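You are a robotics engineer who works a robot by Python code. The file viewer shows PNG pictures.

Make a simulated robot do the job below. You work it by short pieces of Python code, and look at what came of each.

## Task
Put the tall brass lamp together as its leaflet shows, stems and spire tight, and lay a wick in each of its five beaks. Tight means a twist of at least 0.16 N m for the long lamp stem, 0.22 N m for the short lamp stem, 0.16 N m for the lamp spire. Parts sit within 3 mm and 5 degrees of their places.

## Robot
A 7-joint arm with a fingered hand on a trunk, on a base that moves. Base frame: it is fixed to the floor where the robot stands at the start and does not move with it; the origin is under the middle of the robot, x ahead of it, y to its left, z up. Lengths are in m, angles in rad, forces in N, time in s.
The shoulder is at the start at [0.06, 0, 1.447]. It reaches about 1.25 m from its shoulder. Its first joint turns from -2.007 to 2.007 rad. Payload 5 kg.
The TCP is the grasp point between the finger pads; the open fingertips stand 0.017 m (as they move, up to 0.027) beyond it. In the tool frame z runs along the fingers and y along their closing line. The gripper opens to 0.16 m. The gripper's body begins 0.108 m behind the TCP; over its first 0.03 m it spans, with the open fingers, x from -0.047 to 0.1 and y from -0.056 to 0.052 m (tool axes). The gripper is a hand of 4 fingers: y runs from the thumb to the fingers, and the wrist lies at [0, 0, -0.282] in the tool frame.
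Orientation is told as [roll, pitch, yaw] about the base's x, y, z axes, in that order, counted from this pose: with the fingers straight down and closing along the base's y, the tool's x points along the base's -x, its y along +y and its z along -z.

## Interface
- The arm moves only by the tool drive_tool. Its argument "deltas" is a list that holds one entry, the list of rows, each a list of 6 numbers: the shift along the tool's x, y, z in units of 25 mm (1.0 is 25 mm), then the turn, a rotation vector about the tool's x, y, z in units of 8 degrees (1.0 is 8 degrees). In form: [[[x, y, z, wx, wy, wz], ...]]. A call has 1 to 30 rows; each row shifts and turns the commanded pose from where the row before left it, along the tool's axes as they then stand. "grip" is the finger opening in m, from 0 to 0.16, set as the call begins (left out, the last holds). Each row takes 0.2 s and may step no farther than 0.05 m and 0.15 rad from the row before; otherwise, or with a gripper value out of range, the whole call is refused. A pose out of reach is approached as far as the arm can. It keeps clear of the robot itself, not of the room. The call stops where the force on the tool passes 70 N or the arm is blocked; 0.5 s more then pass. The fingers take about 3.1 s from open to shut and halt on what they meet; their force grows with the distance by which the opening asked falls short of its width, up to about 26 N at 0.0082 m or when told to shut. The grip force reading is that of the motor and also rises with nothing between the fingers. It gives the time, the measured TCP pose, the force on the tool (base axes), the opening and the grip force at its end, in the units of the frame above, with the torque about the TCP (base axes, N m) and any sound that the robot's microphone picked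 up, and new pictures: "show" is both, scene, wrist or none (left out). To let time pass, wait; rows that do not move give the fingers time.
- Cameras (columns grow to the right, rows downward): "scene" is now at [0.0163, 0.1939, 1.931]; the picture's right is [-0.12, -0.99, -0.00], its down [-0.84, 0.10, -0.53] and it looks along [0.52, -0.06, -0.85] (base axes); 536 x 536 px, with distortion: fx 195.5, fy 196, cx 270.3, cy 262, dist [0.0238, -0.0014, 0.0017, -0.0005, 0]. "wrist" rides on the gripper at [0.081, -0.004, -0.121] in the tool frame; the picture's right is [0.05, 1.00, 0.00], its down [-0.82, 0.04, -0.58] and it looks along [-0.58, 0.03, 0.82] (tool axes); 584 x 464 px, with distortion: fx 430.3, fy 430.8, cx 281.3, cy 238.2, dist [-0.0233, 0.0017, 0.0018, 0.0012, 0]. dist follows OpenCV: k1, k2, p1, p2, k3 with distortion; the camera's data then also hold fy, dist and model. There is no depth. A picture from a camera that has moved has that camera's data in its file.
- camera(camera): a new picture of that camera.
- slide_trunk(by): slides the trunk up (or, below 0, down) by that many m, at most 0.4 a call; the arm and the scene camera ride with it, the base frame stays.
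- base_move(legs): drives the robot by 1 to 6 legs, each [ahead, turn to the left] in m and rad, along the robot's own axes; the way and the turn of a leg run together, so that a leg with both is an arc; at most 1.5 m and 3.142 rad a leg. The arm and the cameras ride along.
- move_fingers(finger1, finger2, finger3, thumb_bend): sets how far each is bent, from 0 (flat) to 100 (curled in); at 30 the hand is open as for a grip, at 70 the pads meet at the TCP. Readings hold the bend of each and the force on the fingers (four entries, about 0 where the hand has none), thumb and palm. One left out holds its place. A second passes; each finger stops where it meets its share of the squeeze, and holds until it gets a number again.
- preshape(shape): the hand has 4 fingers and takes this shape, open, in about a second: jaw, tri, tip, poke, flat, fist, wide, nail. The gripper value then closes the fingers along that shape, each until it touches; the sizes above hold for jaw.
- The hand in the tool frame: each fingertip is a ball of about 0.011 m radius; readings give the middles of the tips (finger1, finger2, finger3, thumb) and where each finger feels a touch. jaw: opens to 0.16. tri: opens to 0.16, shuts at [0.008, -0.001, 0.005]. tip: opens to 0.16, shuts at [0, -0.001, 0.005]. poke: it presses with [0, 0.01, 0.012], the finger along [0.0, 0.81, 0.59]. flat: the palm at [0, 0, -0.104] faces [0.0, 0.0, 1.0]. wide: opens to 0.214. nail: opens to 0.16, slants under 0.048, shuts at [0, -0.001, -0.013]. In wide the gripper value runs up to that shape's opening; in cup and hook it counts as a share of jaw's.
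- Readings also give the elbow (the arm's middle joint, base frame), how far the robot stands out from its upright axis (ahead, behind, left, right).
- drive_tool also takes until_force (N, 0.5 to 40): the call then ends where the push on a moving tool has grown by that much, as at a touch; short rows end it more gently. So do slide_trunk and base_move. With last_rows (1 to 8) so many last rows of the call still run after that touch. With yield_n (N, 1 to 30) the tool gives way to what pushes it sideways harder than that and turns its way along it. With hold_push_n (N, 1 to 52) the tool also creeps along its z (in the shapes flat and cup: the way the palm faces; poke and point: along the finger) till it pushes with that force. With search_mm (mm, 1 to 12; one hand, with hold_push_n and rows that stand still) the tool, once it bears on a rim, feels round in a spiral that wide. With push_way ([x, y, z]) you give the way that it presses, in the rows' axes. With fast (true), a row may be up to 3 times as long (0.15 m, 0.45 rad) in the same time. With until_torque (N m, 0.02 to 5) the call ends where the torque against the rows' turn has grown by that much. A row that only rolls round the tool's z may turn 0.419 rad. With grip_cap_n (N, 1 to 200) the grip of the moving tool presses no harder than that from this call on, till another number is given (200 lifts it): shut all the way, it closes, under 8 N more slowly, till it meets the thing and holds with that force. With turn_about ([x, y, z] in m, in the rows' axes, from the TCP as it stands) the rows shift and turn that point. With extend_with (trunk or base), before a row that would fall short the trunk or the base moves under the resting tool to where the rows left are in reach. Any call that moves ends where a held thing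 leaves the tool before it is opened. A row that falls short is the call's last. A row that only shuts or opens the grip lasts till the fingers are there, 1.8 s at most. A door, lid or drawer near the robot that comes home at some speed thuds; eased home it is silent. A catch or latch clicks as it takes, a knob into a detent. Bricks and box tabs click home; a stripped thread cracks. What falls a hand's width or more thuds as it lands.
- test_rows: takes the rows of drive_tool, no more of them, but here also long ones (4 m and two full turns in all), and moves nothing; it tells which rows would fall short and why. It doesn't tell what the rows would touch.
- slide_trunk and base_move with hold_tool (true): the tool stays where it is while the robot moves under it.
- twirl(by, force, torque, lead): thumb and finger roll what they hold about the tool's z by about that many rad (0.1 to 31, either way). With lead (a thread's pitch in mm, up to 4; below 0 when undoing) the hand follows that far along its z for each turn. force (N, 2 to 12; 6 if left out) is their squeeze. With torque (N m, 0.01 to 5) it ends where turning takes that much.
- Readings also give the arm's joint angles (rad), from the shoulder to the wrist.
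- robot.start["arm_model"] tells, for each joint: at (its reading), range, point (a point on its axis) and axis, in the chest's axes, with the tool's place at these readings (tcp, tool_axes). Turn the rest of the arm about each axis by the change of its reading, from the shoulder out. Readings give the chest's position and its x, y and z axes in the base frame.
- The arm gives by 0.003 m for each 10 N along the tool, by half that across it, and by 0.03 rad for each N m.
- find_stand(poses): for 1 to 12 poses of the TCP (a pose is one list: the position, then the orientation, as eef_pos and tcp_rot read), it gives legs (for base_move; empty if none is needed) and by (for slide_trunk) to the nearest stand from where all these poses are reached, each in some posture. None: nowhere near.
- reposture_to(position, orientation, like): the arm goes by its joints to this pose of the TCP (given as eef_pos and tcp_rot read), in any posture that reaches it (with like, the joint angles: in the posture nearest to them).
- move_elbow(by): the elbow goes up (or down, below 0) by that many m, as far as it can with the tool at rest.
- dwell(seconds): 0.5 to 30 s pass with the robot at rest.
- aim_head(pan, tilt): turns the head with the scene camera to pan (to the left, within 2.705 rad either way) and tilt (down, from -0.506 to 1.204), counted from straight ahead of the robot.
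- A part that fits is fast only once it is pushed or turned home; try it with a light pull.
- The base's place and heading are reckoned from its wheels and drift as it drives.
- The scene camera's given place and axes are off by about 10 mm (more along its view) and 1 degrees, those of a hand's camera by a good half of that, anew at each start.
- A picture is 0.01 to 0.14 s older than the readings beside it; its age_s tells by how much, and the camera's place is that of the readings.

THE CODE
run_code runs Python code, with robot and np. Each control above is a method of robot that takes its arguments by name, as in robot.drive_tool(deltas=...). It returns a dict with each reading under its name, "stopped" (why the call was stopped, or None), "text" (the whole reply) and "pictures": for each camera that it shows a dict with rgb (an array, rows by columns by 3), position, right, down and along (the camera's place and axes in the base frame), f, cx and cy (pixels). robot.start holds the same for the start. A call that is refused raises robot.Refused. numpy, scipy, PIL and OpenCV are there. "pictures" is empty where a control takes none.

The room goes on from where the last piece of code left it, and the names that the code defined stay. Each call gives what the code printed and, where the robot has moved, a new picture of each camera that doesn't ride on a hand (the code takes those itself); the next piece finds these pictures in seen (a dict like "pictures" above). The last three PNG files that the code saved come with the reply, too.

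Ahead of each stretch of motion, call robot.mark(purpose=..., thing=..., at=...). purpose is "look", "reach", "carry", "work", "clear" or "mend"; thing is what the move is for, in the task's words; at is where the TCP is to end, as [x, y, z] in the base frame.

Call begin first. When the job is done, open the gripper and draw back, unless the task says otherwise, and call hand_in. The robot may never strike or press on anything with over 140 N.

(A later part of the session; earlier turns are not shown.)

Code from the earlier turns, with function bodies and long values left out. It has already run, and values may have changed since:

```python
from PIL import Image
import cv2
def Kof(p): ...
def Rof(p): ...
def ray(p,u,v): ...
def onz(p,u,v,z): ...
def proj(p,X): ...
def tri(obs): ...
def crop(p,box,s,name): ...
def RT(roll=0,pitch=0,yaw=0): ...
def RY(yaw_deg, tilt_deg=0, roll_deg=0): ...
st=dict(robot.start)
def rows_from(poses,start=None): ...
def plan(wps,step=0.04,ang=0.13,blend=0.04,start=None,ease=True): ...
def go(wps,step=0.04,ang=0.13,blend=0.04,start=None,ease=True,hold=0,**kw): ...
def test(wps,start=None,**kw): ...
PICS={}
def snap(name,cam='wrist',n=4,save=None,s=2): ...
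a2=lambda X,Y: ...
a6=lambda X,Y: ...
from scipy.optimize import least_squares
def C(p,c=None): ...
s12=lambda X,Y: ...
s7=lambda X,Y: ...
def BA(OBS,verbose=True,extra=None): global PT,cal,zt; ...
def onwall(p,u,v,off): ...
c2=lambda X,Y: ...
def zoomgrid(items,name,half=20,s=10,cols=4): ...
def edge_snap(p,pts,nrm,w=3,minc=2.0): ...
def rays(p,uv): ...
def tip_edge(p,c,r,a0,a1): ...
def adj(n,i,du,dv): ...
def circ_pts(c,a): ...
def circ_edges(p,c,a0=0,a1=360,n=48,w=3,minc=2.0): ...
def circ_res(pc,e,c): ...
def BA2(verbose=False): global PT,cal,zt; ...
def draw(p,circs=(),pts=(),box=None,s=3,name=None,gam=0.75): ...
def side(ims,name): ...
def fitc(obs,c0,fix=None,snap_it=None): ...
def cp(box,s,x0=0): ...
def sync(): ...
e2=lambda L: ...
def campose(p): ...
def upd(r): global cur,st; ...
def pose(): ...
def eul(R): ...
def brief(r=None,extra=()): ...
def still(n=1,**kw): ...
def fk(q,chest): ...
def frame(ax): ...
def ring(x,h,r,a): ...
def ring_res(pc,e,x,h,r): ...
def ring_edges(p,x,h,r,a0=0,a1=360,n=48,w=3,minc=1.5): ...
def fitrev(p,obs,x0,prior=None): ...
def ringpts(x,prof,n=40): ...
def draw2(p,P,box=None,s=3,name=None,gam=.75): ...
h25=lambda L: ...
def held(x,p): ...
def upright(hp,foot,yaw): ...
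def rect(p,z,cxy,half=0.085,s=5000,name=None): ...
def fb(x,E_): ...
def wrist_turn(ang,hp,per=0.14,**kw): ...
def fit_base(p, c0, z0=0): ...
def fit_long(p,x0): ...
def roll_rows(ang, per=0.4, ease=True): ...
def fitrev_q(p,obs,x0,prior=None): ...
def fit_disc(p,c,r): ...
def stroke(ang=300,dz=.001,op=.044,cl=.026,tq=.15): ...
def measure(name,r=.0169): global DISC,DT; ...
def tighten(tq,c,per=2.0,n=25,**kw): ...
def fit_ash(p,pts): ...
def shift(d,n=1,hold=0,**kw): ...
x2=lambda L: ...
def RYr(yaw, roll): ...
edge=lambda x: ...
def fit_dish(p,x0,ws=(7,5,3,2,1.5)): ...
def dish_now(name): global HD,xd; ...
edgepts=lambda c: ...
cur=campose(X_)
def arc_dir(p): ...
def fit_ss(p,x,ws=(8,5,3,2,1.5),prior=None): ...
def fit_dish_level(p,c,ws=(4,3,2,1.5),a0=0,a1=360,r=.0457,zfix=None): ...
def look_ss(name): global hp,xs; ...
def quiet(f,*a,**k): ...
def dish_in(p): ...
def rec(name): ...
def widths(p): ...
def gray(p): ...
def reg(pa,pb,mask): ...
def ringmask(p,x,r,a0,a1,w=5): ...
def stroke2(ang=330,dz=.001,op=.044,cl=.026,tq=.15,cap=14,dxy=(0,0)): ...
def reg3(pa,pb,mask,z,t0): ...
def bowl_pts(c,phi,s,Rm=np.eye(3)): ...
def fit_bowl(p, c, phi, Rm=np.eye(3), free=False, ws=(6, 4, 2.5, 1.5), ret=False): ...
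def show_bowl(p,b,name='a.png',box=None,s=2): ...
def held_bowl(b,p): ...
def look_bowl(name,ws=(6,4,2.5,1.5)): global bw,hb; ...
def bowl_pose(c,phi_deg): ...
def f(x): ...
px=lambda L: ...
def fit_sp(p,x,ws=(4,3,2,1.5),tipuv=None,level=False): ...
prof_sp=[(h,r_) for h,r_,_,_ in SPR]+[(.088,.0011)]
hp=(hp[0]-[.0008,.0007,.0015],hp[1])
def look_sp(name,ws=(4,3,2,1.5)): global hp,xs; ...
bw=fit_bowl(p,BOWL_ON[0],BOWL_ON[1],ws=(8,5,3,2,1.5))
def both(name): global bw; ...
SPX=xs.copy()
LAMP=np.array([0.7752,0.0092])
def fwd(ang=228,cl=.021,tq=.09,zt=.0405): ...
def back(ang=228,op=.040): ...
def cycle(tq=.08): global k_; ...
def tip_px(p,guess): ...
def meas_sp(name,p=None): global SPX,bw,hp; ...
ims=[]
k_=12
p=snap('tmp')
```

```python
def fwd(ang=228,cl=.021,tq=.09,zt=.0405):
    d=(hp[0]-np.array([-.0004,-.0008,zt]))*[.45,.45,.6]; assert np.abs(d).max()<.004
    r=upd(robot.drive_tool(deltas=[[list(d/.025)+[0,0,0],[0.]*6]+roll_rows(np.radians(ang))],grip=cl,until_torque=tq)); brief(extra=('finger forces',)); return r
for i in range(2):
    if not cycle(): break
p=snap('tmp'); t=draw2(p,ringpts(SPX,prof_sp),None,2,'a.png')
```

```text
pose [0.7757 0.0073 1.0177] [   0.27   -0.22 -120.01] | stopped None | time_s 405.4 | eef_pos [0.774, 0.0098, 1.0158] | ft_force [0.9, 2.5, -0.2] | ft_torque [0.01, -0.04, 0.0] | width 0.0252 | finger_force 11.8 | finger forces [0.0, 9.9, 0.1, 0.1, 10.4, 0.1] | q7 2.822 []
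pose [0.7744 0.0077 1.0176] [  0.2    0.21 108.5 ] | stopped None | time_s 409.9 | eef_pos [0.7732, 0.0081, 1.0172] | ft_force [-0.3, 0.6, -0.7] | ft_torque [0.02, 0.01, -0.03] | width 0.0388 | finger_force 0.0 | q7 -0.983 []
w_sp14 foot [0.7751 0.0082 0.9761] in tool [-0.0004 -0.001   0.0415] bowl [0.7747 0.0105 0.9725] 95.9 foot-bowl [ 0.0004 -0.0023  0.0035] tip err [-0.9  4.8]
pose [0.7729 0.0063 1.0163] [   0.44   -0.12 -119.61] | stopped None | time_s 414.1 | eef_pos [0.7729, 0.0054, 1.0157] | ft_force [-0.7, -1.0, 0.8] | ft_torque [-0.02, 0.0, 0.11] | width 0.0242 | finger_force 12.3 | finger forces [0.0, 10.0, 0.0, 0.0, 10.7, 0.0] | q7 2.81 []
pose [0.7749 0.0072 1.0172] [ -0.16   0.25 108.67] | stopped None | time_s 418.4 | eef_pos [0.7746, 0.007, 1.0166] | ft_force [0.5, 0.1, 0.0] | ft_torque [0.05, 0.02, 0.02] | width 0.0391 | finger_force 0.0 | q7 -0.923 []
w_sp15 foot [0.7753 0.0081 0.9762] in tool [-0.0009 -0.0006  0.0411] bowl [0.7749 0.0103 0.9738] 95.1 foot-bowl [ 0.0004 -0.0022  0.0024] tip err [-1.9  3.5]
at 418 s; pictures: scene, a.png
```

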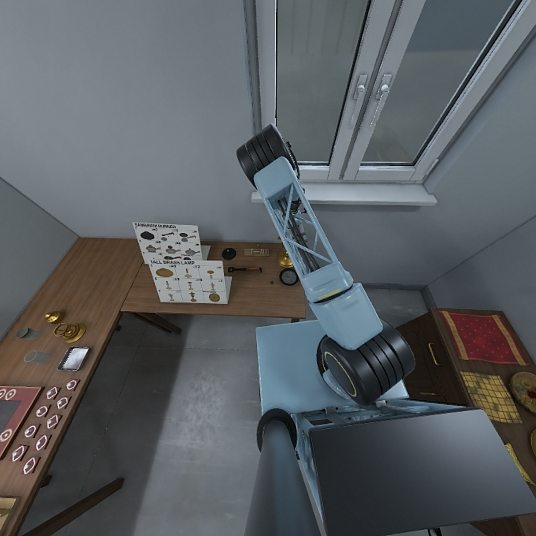

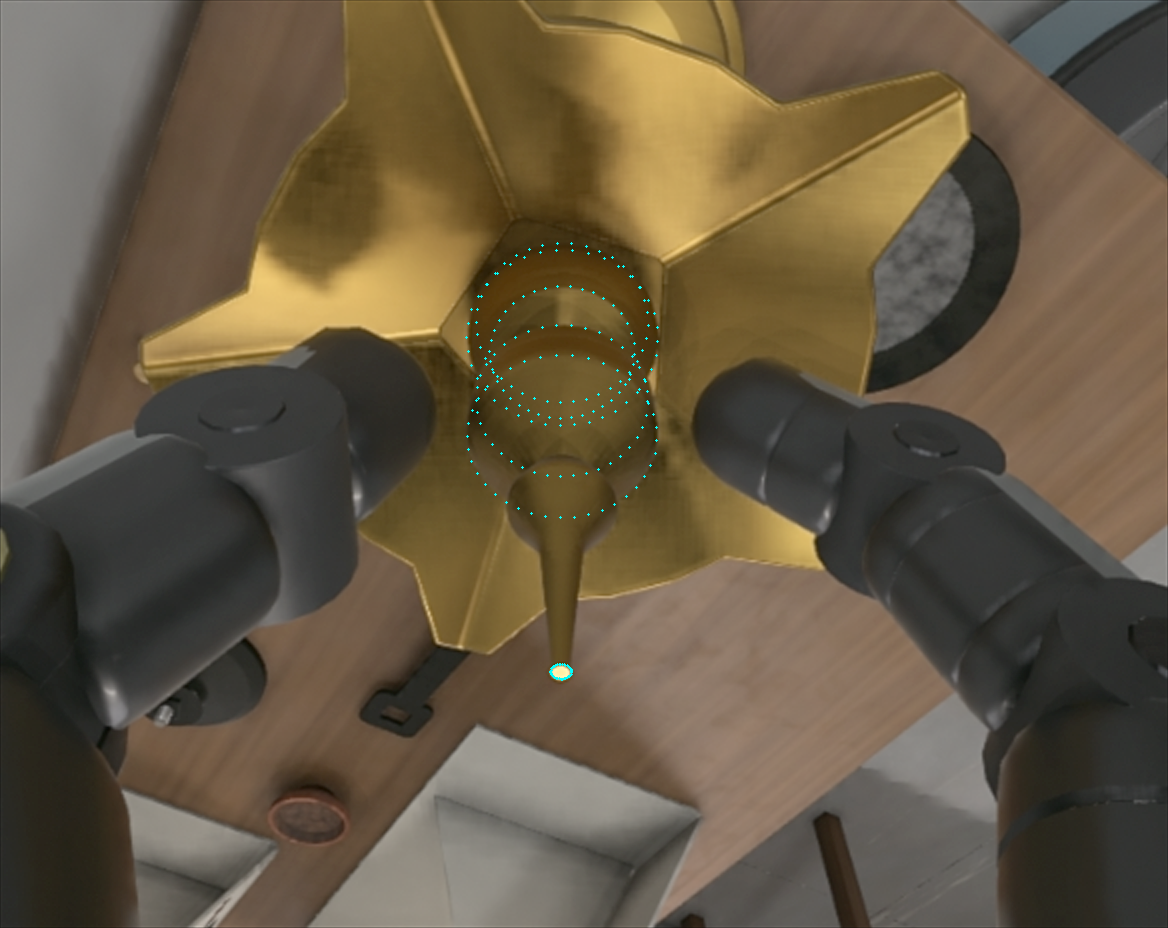

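```python
r=upd(robot.drive_tool(deltas=[[[0.]*6]*6],grip=.010,grip_cap_n=200)); brief(extra=('finger forces','mean force','touch'))
r=tighten(.21,[0,-.0006],per=1.8,n=20); print(r['touch'],r['fingertips'])
p=meas_sp('w_sp16'); t=draw2(p,ringpts(SPX,prof_sp),None,2,'a.png')
```

```text
pose [0.7753 0.0071 1.0155] [ -0.24   0.24 108.29] | stopped None | time_s 420.4 | eef_pos [0.7732, 0.0078, 1.0153] | ft_force [2.2, -0.6, 0.6] | ft_torque [0.01, 0.08, -0.01] | width 0.0239 | finger_force 26.1 | finger forces [0.0, 22.7, 0.0, 0.0, 24.4, 0.0] | mean force [1.29, -0.42, 0.1] | touch [None, [-0.0013, 0.0143, 0.0064], None, [-0.0005, -0.0148, 0.0039]] | q7 -0.916 []
pose [0.776  0.0076 1.015 ] [ 0.08  0.28 98.74] | stopped stopped in row 7: the torque grew by the amount asked; the commanded pose is now the measured one | time_s 423.4 | eef_pos [0.7734, 0.008, 1.0151] | ft_force [-1.4, -1.1, 0.1] | ft_torque [0.01, 0.07, 0.04] | width 0.0243 | finger_force 25.7 | finger forces [0.0, 25.3, 0.0, 0.0, 24.3, 0.0] | q7 -0.768 []
torque about the axis 0.040524710574363076
[None, [-0.0004, 0.0151, 0.0057], None, [-0.001, -0.0159, 0.0044]] [[0.0294, 0.0939, 0.0053], [0.0001, 0.0217, 0.0061], [-0.0297, 0.0932, 0.0038], [0.0002, -0.0241, 0.0033]]
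w_sp16 foot [0.7761 0.0082 0.9737] in tool [-0.0007 -0.0003  0.0413] bowl [0.7762 0.0106 0.9721] 94.4 foot-bowl [-0.0001 -0.0024  0.0016] tip err [-2.6 -0.8]
at 423 s; pictures: scene, a.png
```

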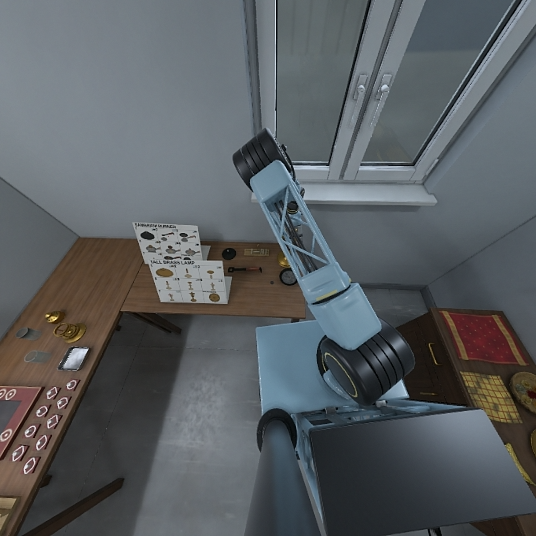

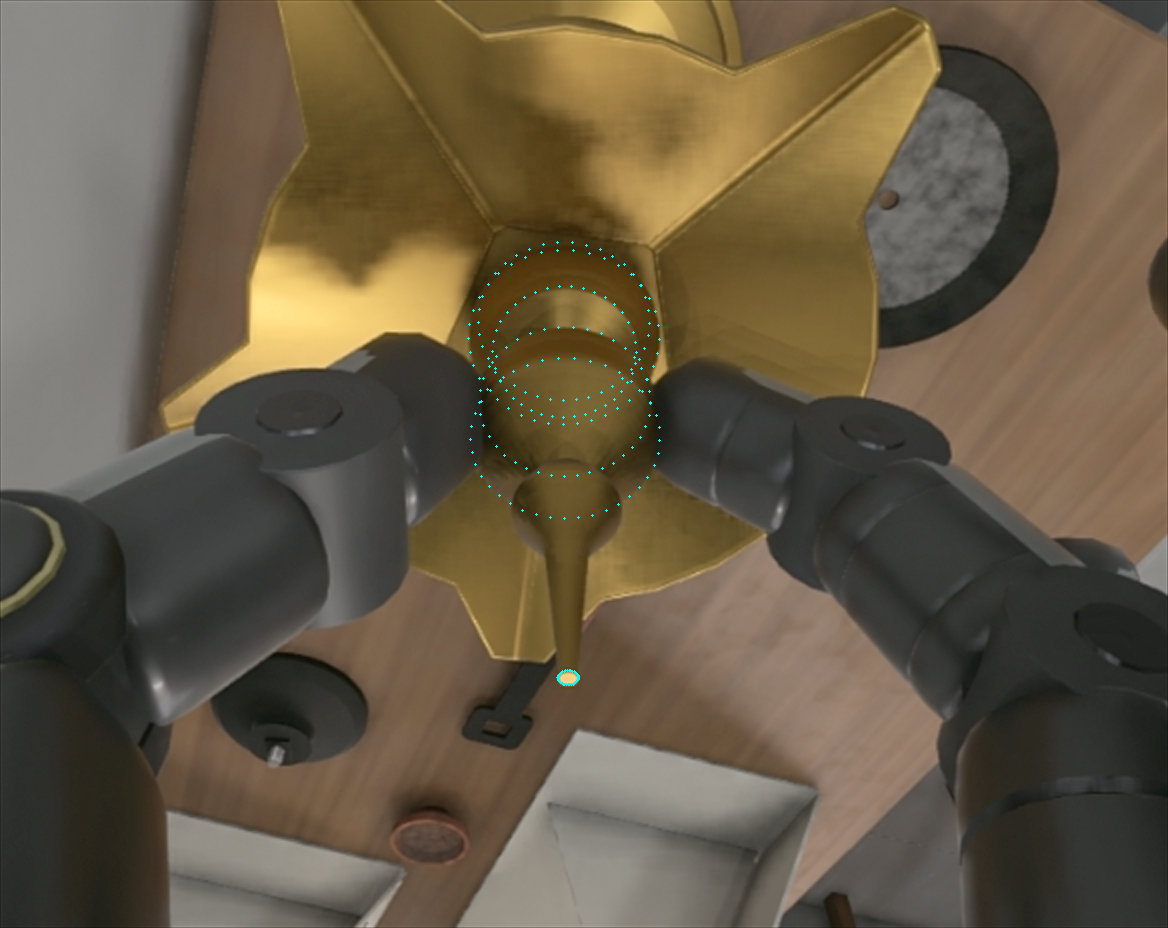

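```python
r=upd(robot.drive_tool(deltas=[[[0,0,0,0,0,1.5/8]]*4],turn_about=[0.,-.0005,0.])); brief(extra=('finger forces','touch'))
p=meas_sp('w_sp17')
```

```text
pose [0.7754 0.0063 1.0153] [ 0.06  0.46 93.16] | stopped None | time_s 424.5 | eef_pos [0.7734, 0.0081, 1.0151] | ft_force [-0.3, -0.4, 0.4] | ft_torque [0.0, 0.07, 0.28] | width 0.0243 | finger_force 26.6 | finger forces [0.1, 24.7, 0.0, 0.1, 23.9, 0.1] | touch [None, [0.0002, 0.0154, 0.006], None, [-0.0012, -0.0155, 0.0042]] | q7 -0.682 []
w_sp17 foot [0.7755 0.0068 0.9739] in tool [-0.0008 -0.0002  0.0413] bowl [0.7757 0.0092 0.9725] 94.1 foot-bowl [-0.0002 -0.0024  0.0014] tip err [-2.7 -0.6]
at 424 s; pictures: scene
```

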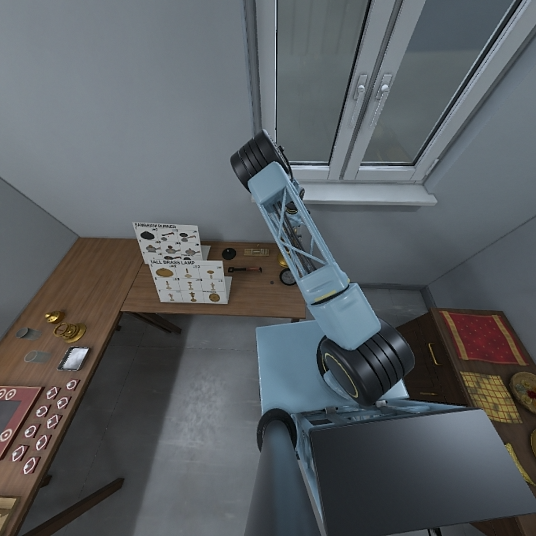

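```python
for k in ('A','B','C','S0','S1'):
    p=PICS[k]; print(k,np.round(C(p)['position'],3))
p=PICS['B']; crop(p,(0,0,584,464),2,'a.png')
```

```text
A [0.384 0.076 1.208]
B [0.258 0.395 1.213]
C [0.547 0.202 1.1  ]
S0 [0.029 0.199 1.915]
S1 [0.03  0.199 1.916]
at 424 s; pictures: a.png
```

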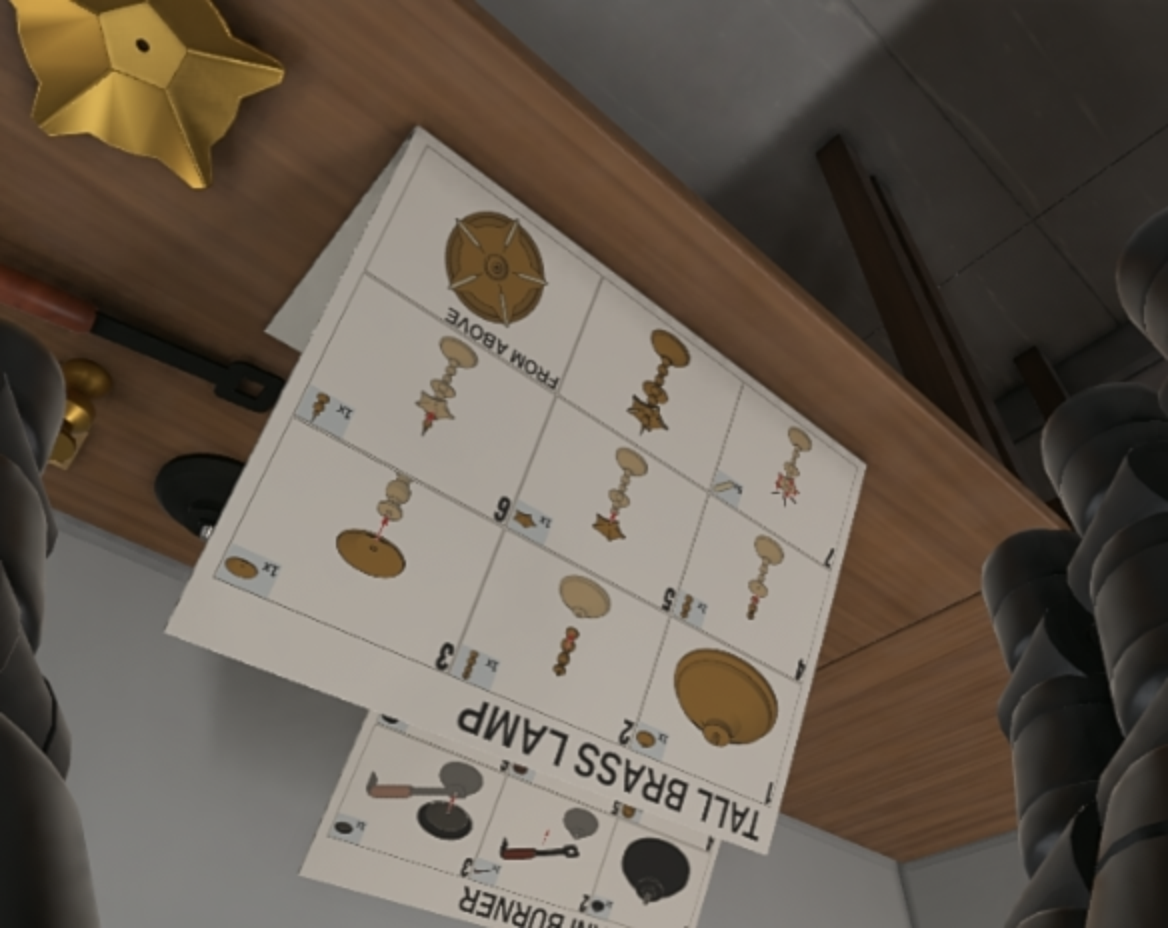

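```python
p=PICS['B']; pc=C(p)
TL,TR,BR_,BL=PT['lTL'],PT['lTR'],PT['lBR'],PT['lBL']
ex=(BR_-BL+TR-TL)/2; ex/=np.linalg.norm(ex); ey=(BL-TL+BR_-TR)/2; ey-=ex*(ey@ex); ey/=np.linalg.norm(ey); n_=np.cross(ex,ey)
o,dv=ray(pc,495/2,267/2); c0=o+dv*((BR_-o)@n_)/(dv@n_)
g=(np.arange(1000)-499.5)/1000*.105; X,Y=np.meshgrid(g,g); P=c0+X.reshape(-1,1)*ex+Y.reshape(-1,1)*ey
q=proj(pc,P).reshape(1000,1000,2).astype(np.float32)
t=cv2.remap(p['rgb'],q[...,0],q[...,1],cv2.INTER_LANCZOS4); t=np.clip((t.astype(float)-20)*1.6,0,255).astype(np.uint8); Image.fromarray(t).save('a.png')
```

```text
at 424 s; pictures: a.png
```

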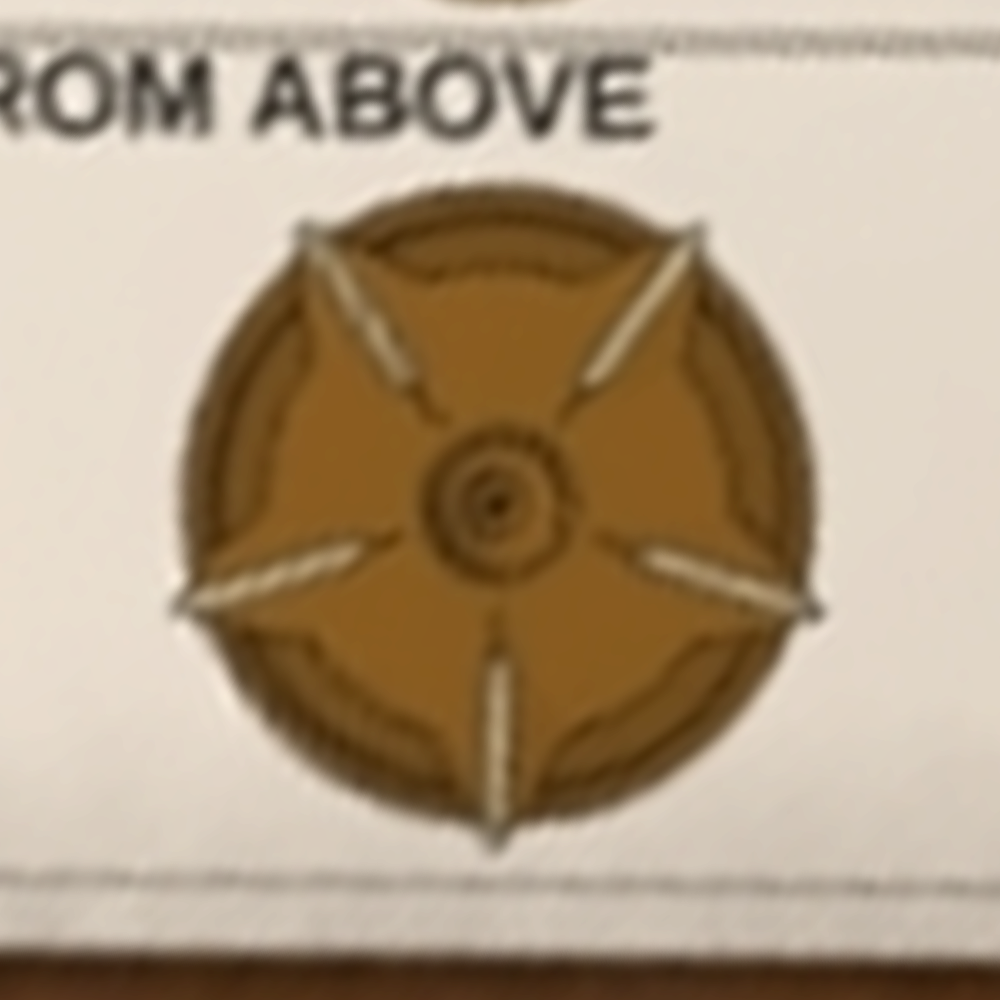

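```python
a=draw(PICS['w_sp1'],box=(125,260,505,400),s=4,gam=.6); b=draw(PICS['w_sp0'],box=(150,180,450,310),s=5,gam=.6)
Image.fromarray(np.vstack([a[:,:1500],b[:,:1500]])).save('a.png')
draw(PICS['w_ss17'],box=(414,95,584,215),s=8,gam=.6,name='b.png')
for k in ('w_ss0','w_ss3','w_ss7','W','D','C'): print(k,proj(C(PICS[k]),np.array([[.85,.2,.755]])))
```

```text
w_ss0 [[ 183.9405 -195.7106]]
w_ss3 [[180.841  -89.6401]]
w_ss7 [[323.1674 288.2712]]
W [[402.6998 330.582 ]]
D [[128.1157 262.9719]]
C [[336.6544 285.1763]]
at 424 s; pictures: a.png, b.png
```

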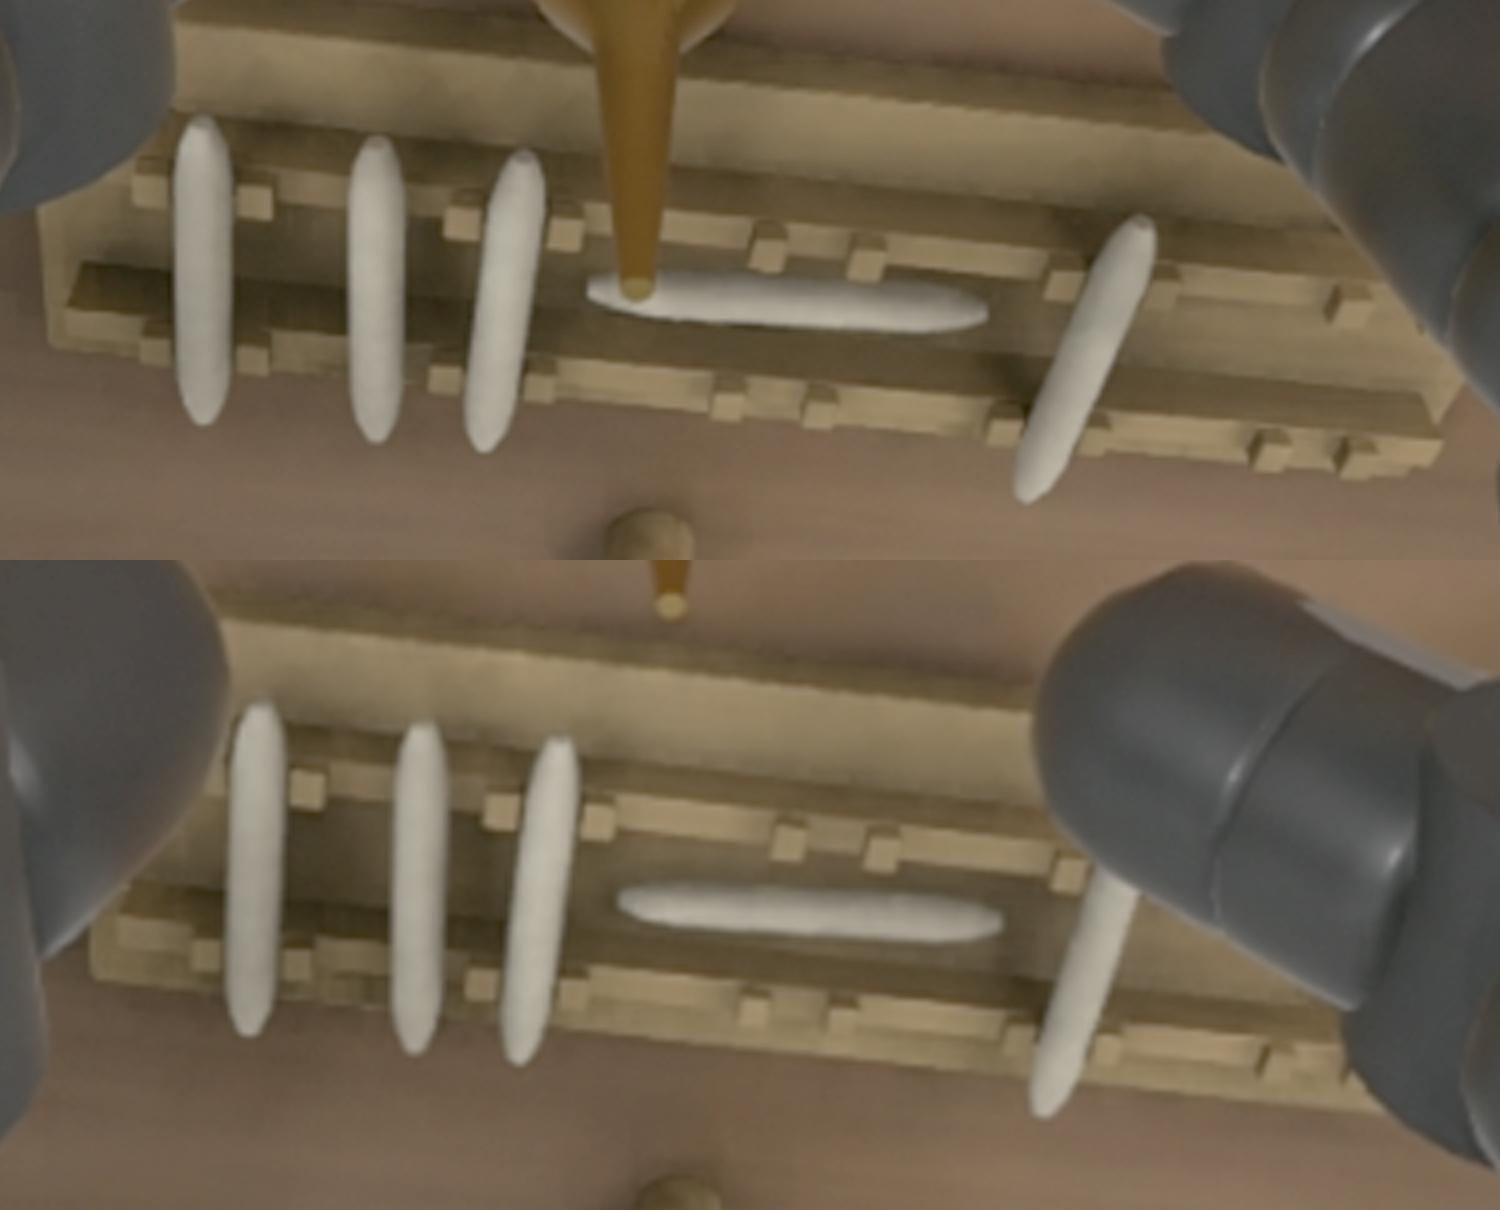

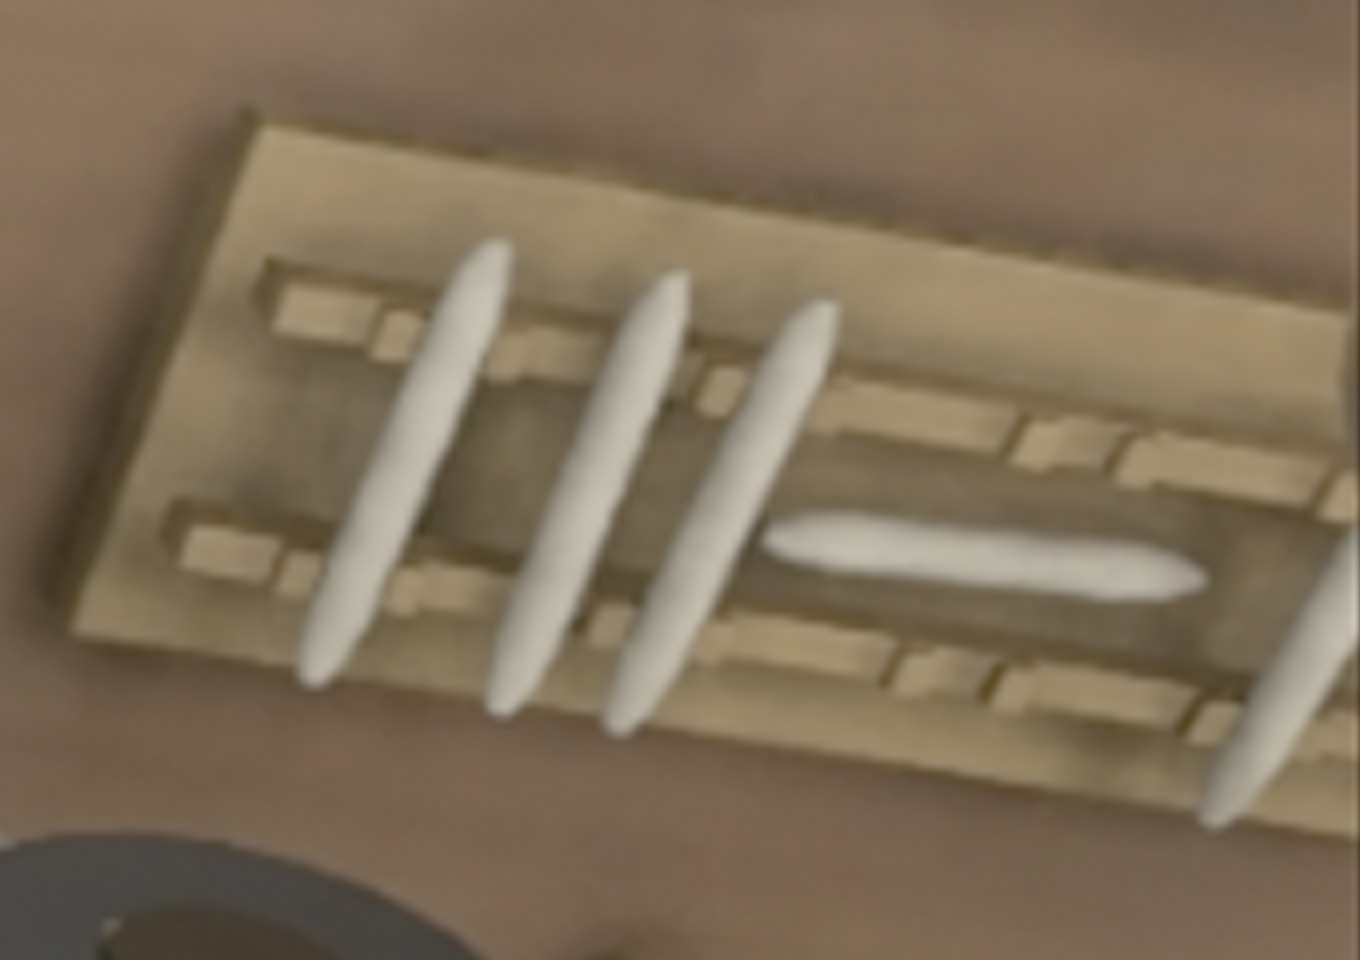

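```python
f1=lambda u,v:(C(PICS['w_sp1']),(u+.5)/4-.5+125,(v+.5)/4-.5+260)
f0=lambda u,v:(C(PICS['w_sp0']),(u+.5)/5-.5+150,(v-560+.5)/5-.5+180)
f2=lambda u,v:(C(PICS['w_ss17']),(u+.5)/8-.5+414,(v+.5)/8-.5+95)
T={}
T['1n']=[f1(203,120),f0(261,706),f2(497,245)]; T['1f']=[f1(203,420),f0(248,1032),f2(316,682)]
T['2n']=[f1(376,142),f0(424,725),f2(675,277)]; T['2f']=[f1(377,438),f0(415,1050),f2(503,711)]
T['3n']=[f1(524,156),f0(560,741),f2(824,304)]; T['3f']=[f1(484,448),f0(519,1061),f2(621,731)]
T['5r']=[f1(590,290),f0(621,902),f2(767,537)]; T['5l']=[f1(985,313),f0(999,920),f2(1203,578)]
T['4f']=[f1(1027,497),f0(1044,1113),f2(1215,822)]
T['pegN3a']=[f1(767,255),f0(789,843),f2(1038,447)]; T['pegN3b']=[f1(866,265),f0(881,854),f2(1140,464)]
T['pegF3a']=[f1(727,405),f0(752,1009),f2(915,674)]; T['pegF3b']=[f1(820,413),f0(842,1018),f2(1017,686)]
T['railFend_n']=[f1(68,308),f0(118,920),f2(187,525)]; T['railFend_f']=[f1(66,343),f0(117,946),f2(175,567)]
T['boardFR']=[f1(50,345),f0(92,978),f2(72,633)]
WK={}
for k,o in T.items():
    X,e=tri(o); WK[k]=X; print(k,X.round(4),np.round(e,4))
WK['4n']=onz(*f1(1142,220),WK['4f'][2]); print(WK['4n'])
RC=np.array([0.85,0.2]); ua=np.radians(-9.2); U=np.array([np.cos(ua),np.sin(ua)]); V=np.array([-U[1],U[0]])
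for k,X in WK.items(): print(k,((X[:2]-RC)@U*1000).round(1),((X[:2]-RC)@V*1000).round(1),((X[2]-.7405)*1000).round(1))
for a,b in (('1n','1f'),('2n','2f'),('3n','3f'),('4n','4f'),('5r','5l')):
    d=WK[b]-WK[a]; print(a,((WK[a]+WK[b])/2).round(4),np.linalg.norm(d).round(4),np.degrees(np.arctan2(d[1],d[0])).round(1))
```

```text
1n [0.8236 0.1577 0.7554] [0.0007 0.0008 0.0002]
1f [0.8703 0.1502 0.7569] [0.0007 0.0008 0.0004]
2n [0.8266 0.176  0.7556] [0.0008 0.0009 0.0003]
2f [0.8739 0.1709 0.7566] [0.0007 0.0009 0.0006]
3n [0.8294 0.1915 0.7552] [0.0007 0.0008 0.0002]
3f [0.8761 0.1839 0.7566] [0.0008 0.0009 0.0006]
5r [0.8577 0.1974 0.7481] [0.0007 0.0009 0.0004]
5l [0.8619 0.245  0.7482] [0.0009 0.0009 0.0006]
4f [0.8869 0.2514 0.7562] [0.0008 0.0009 0.0008]
pegN3a [0.8443 0.2179 0.7553] [0.0008 0.0009 0.0005]
pegN3b [0.8461 0.229  0.7552] [0.0008 0.0008 0.0006]
pegF3a [0.8697 0.2136 0.7553] [0.0008 0.0009 0.0005]
pegF3b [0.8711 0.2249 0.7555] [0.0009 0.001  0.0007]
railFend_n [0.8554 0.1353 0.7521] [0.0006 0.0009 0.0009]
railFend_f [0.8594 0.1346 0.7534] [0.0011 0.001  0.0009]
boardFR [0.8707 0.1279 0.7448] [0.0006 0.0007 0.0003]
[0.8394 0.2584 0.7562]
1n -19.3 -45.9 14.9
1f 28.0 -45.9 16.4
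2n -19.2 -27.5 15.1
2f 28.3 -24.9 16.1
3n -19.0 -11.7 14.7
3f 28.4 -11.7 16.1
5r 8.0 -1.3 7.6
5l 4.5 46.4 7.7
4f 28.2 56.7 15.7
pegN3a -8.5 16.8 14.8
pegN3b -8.4 28.0 14.7
pegF3a 17.3 16.6 14.8
pegF3b 16.8 27.9 15.0
railFend_n 15.7 -63.0 11.6
railFend_f 19.7 -63.0 12.9
boardFR 32.0 -67.9 4.3
4n -19.8 55.9 15.7
1n [0.8469 0.154  0.7562] 0.0474 -9.1
2n [0.8503 0.1734 0.7561] 0.0476 -6.1
3n [0.8528 0.1877 0.7559] 0.0474 -9.2
4n [0.8632 0.2549 0.7562] 0.0479 -8.3
5r [0.8598 0.2212 0.7481] 0.0478 84.9
at 424 s; pictures: none, as the robot has not moved
```

```python
ims=[]
for k in ('C','w_ss3','w_ss7','D'):
    ims.append(draw(PICS[k],s=1.3))
Image.fromarray(np.vstack([np.hstack(ims[:2]),np.hstack(ims[2:])])).save('a.png')
side([rect(PICS['C'],.765,(0.78,0.24),half=.17,s=2200),rect(PICS['A'],.765,(0.78,0.24),half=.17,s=2200)],'b.png')
```

```text
at 424 s; pictures: a.png, b.png
```

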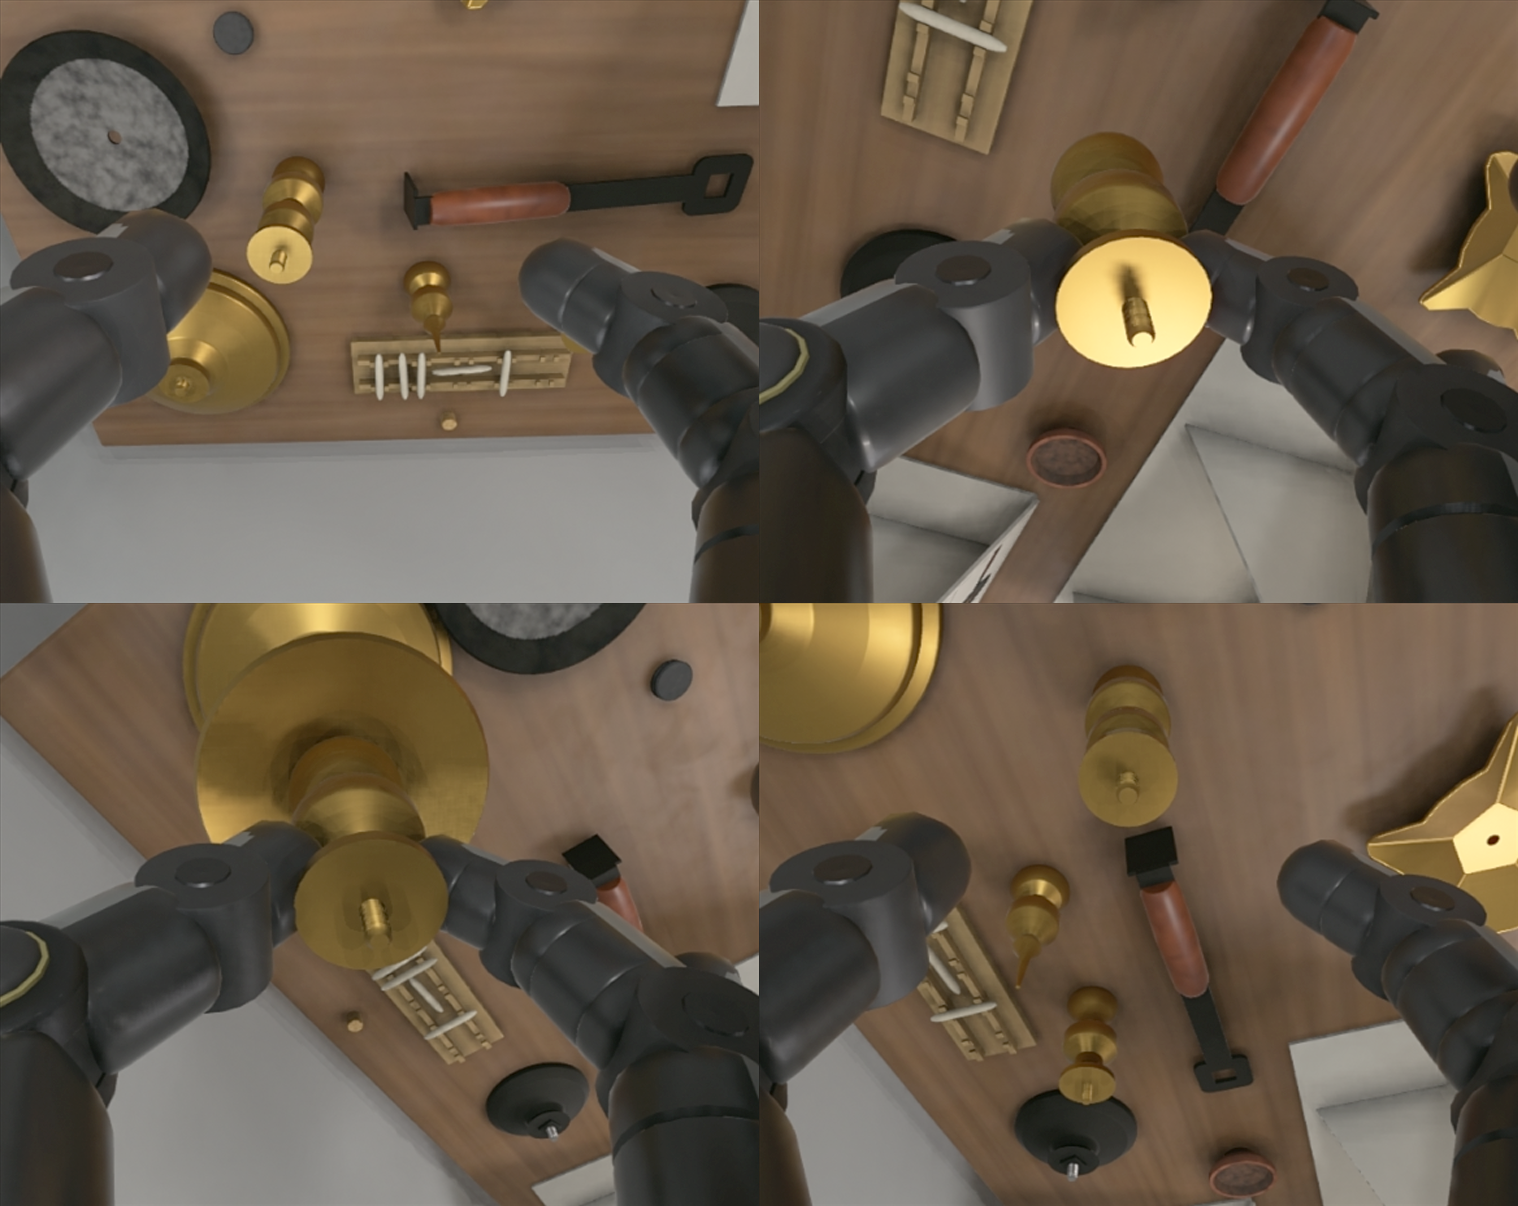

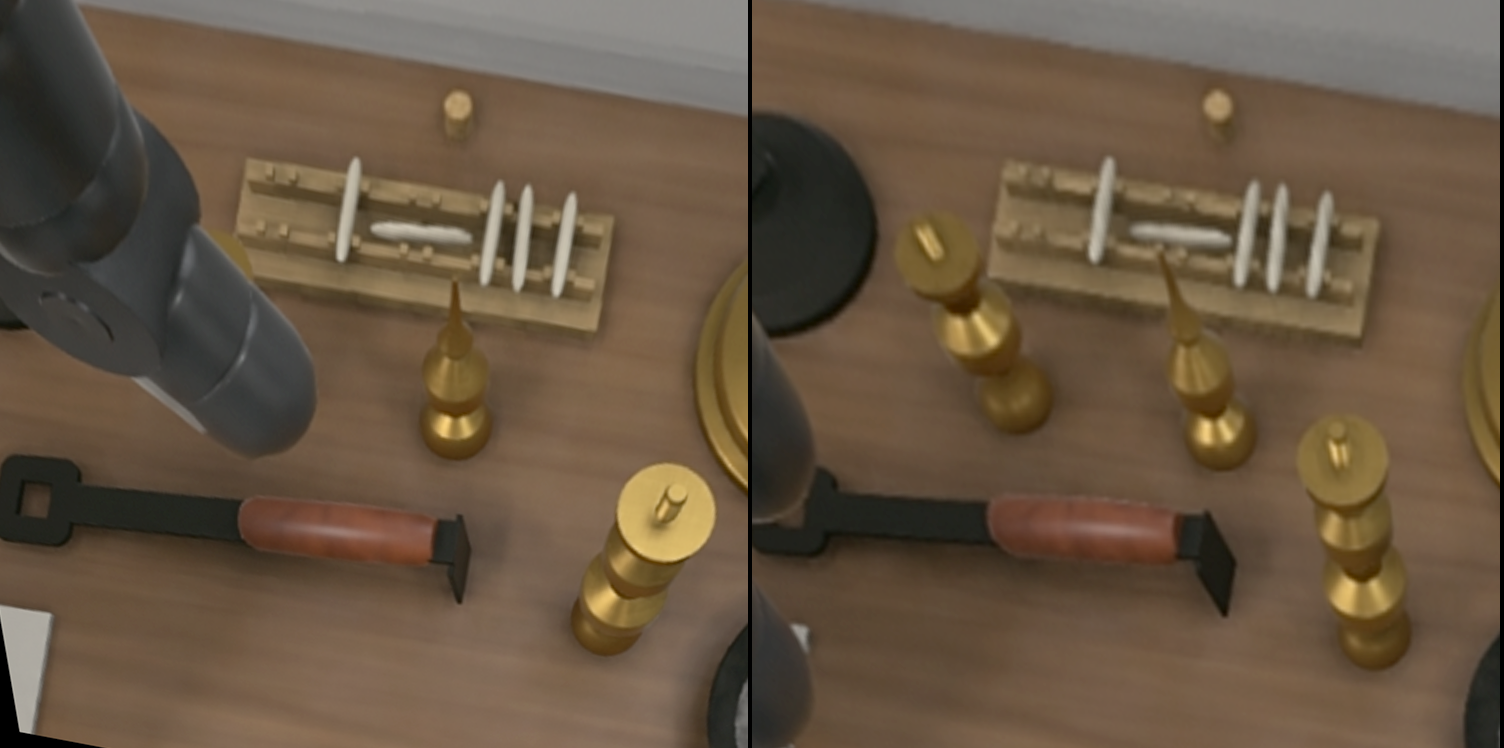

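```python
g=lambda k,u,v,o=(0,0):(C(PICS[k]),(u-o[0]+.5)/1.3-.5,(v-o[1]+.5)/1.3-.5)
h1=tri([g('C',431,210),g('D',1157,886,(759,603)),g('w_ss3',1338,28,(759,0))]); h2=tri([g('C',568,197),g('D',1193,993,(759,603)),g('w_ss3',1234,200,(759,0))]); print(h1,h2)
for nm,o in dict(NL=[g('w_ss3',988,153,(759,0)),g('D',1036,1046,(759,603)),g('w_ss7',503,1038,(0,603))],FL=[g('w_ss3',882,115,(759,0)),g('D',972,1061,(759,603)),g('w_ss7',447,1063,(0,603))]).items():
    X,e=tri(o); print(nm,X.round(4),np.round(e,4),((X[:2]-RC)@U*1000).round(1),((X[:2]-RC)@V*1000).round(1))
print(st['text'])
```

```text
(array([0.701 , 0.2145, 0.7726]), [0.0014834770543527412, 0.0003511606744580592, 0.0015583562412838732]) (array([0.7149, 0.3022, 0.763 ]), [0.0015109246961092903, 0.0015755887911992486, 0.0014230335700567264])
NL [0.8438 0.3144 0.7469] [0.0012 0.0009 0.0021] -24.4 111.9
FL [0.9    0.3098 0.741 ] [0.0015 0.002  0.0022] 31.8 116.4
time_s: 424.5
eef_pos: [0.7734, 0.0081, 1.0151]
tcp_rot: [-0.001, 0.007, 1.627]
ft_force: [-0.3, -0.4, 0.4]
ft_torque: [0.0, 0.07, 0.28]
width: 0.0243
finger_force: 26.6
shape: tip
bend: [27.0, 65.0, 28.0, 64.0]
finger forces: [0.1, 24.7, 0.0, 0.1, 23.9, 0.1]
fingertips: [[0.0294, 0.0939, 0.0053], [0.0001, 0.0217, 0.0061], [-0.0297, 0.0932, 0.0038], [0.0002, -0.0241, 0.0033]]
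touch: [-, [0.0002, 0.0154, 0.006], -, [-0.0012, -0.0155, 0.0042]]
joint angles: [-0.433, 1.127, -0.613, 1.607, -2.238, -0.714, -0.682]
elbow: [0.4946, 0.1721, 1.6256]
joints allow a turn about the tool's z of: [3.84, -2.618]
trunk travel left (down, up): [-0.8, 0.19]
robot x, y, heading: [-0.0014, 0.0033, -0.001]
stands out: [0.854, 0.31, 0.35, 0.35]
chest position: [0.0003, 0.0004, 1.4438]
chest axes: [[1.0, 0.0001, -0.0002], [-0.0001, 1.0, -0.0002], [0.0002, 0.0002, 1.0]]
head pan, tilt: [-0.12, 1.014]
at 424 s; pictures: none, as the robot has not moved
```

```python
BOWL_ON=bw
robot.mark(purpose='clear',thing='lamp spire',at=[0.775,0.10,1.025])
r=go([(cur[0]+[0,0,.001],None)],hold=1,ease=False,grip=.060)
robot.mark(purpose='reach',thing='wick',at=[0.8503,0.1734,0.762])
Re=RYr(83.9,3)
wps=[([0.774,0.012,1.026],None),([0.775,0.21,1.02],RY(90)),([0.772,0.25,0.90],RY(86)),([0.795,0.21,0.80],Re),([0.847,0.1740,0.789],Re)]
rows=rows_from(plan(wps,.04,.13,.04)); print(len(rows),robot.test_rows(deltas=[rows])['text'][:300])
r=go(wps,hold=1); print(st['elbow'],st['fingertips'])
p=snap('w_k0',save='a.png')
```

```text
pose [0.7742 0.0073 1.0163] [ 0.01  0.39 92.5 ] | stopped None | time_s 425.3 | eef_pos [0.7734, 0.0083, 1.0161] | ft_force [0.7, 0.3, 0.4] | ft_torque [0.02, -0.03, -0.02] | width 0.028 | finger_force 0.0 | q7 -0.674 []
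15 every row is in reach
fingertips at the last pose, as now bent (base frame): [[0.734, 0.158, 0.8], [0.812, 0.179, 0.786], [0.739, 0.217, 0.802], [0.884, 0.172, 0.784]]
pose [0.8486 0.1751 0.7899] [ 2.85 -0.25 84.04] | stopped None | time_s 429.2 | eef_pos [0.8463, 0.1747, 0.7907] | ft_force [0.4, 0.2, -0.7] | ft_torque [0.0, -0.02, 0.03] | width 0.0596 | finger_force 0.0 | q7 -0.108 []
[0.5064, 0.2136, 1.3675] [[0.0297, 0.125, -0.0146], [-0.0002, 0.0398, 0.0063], [-0.03, 0.1252, -0.0153], [0.0008, -0.0435, 0.0042]]
at 429 s; pictures: scene, a.png
```

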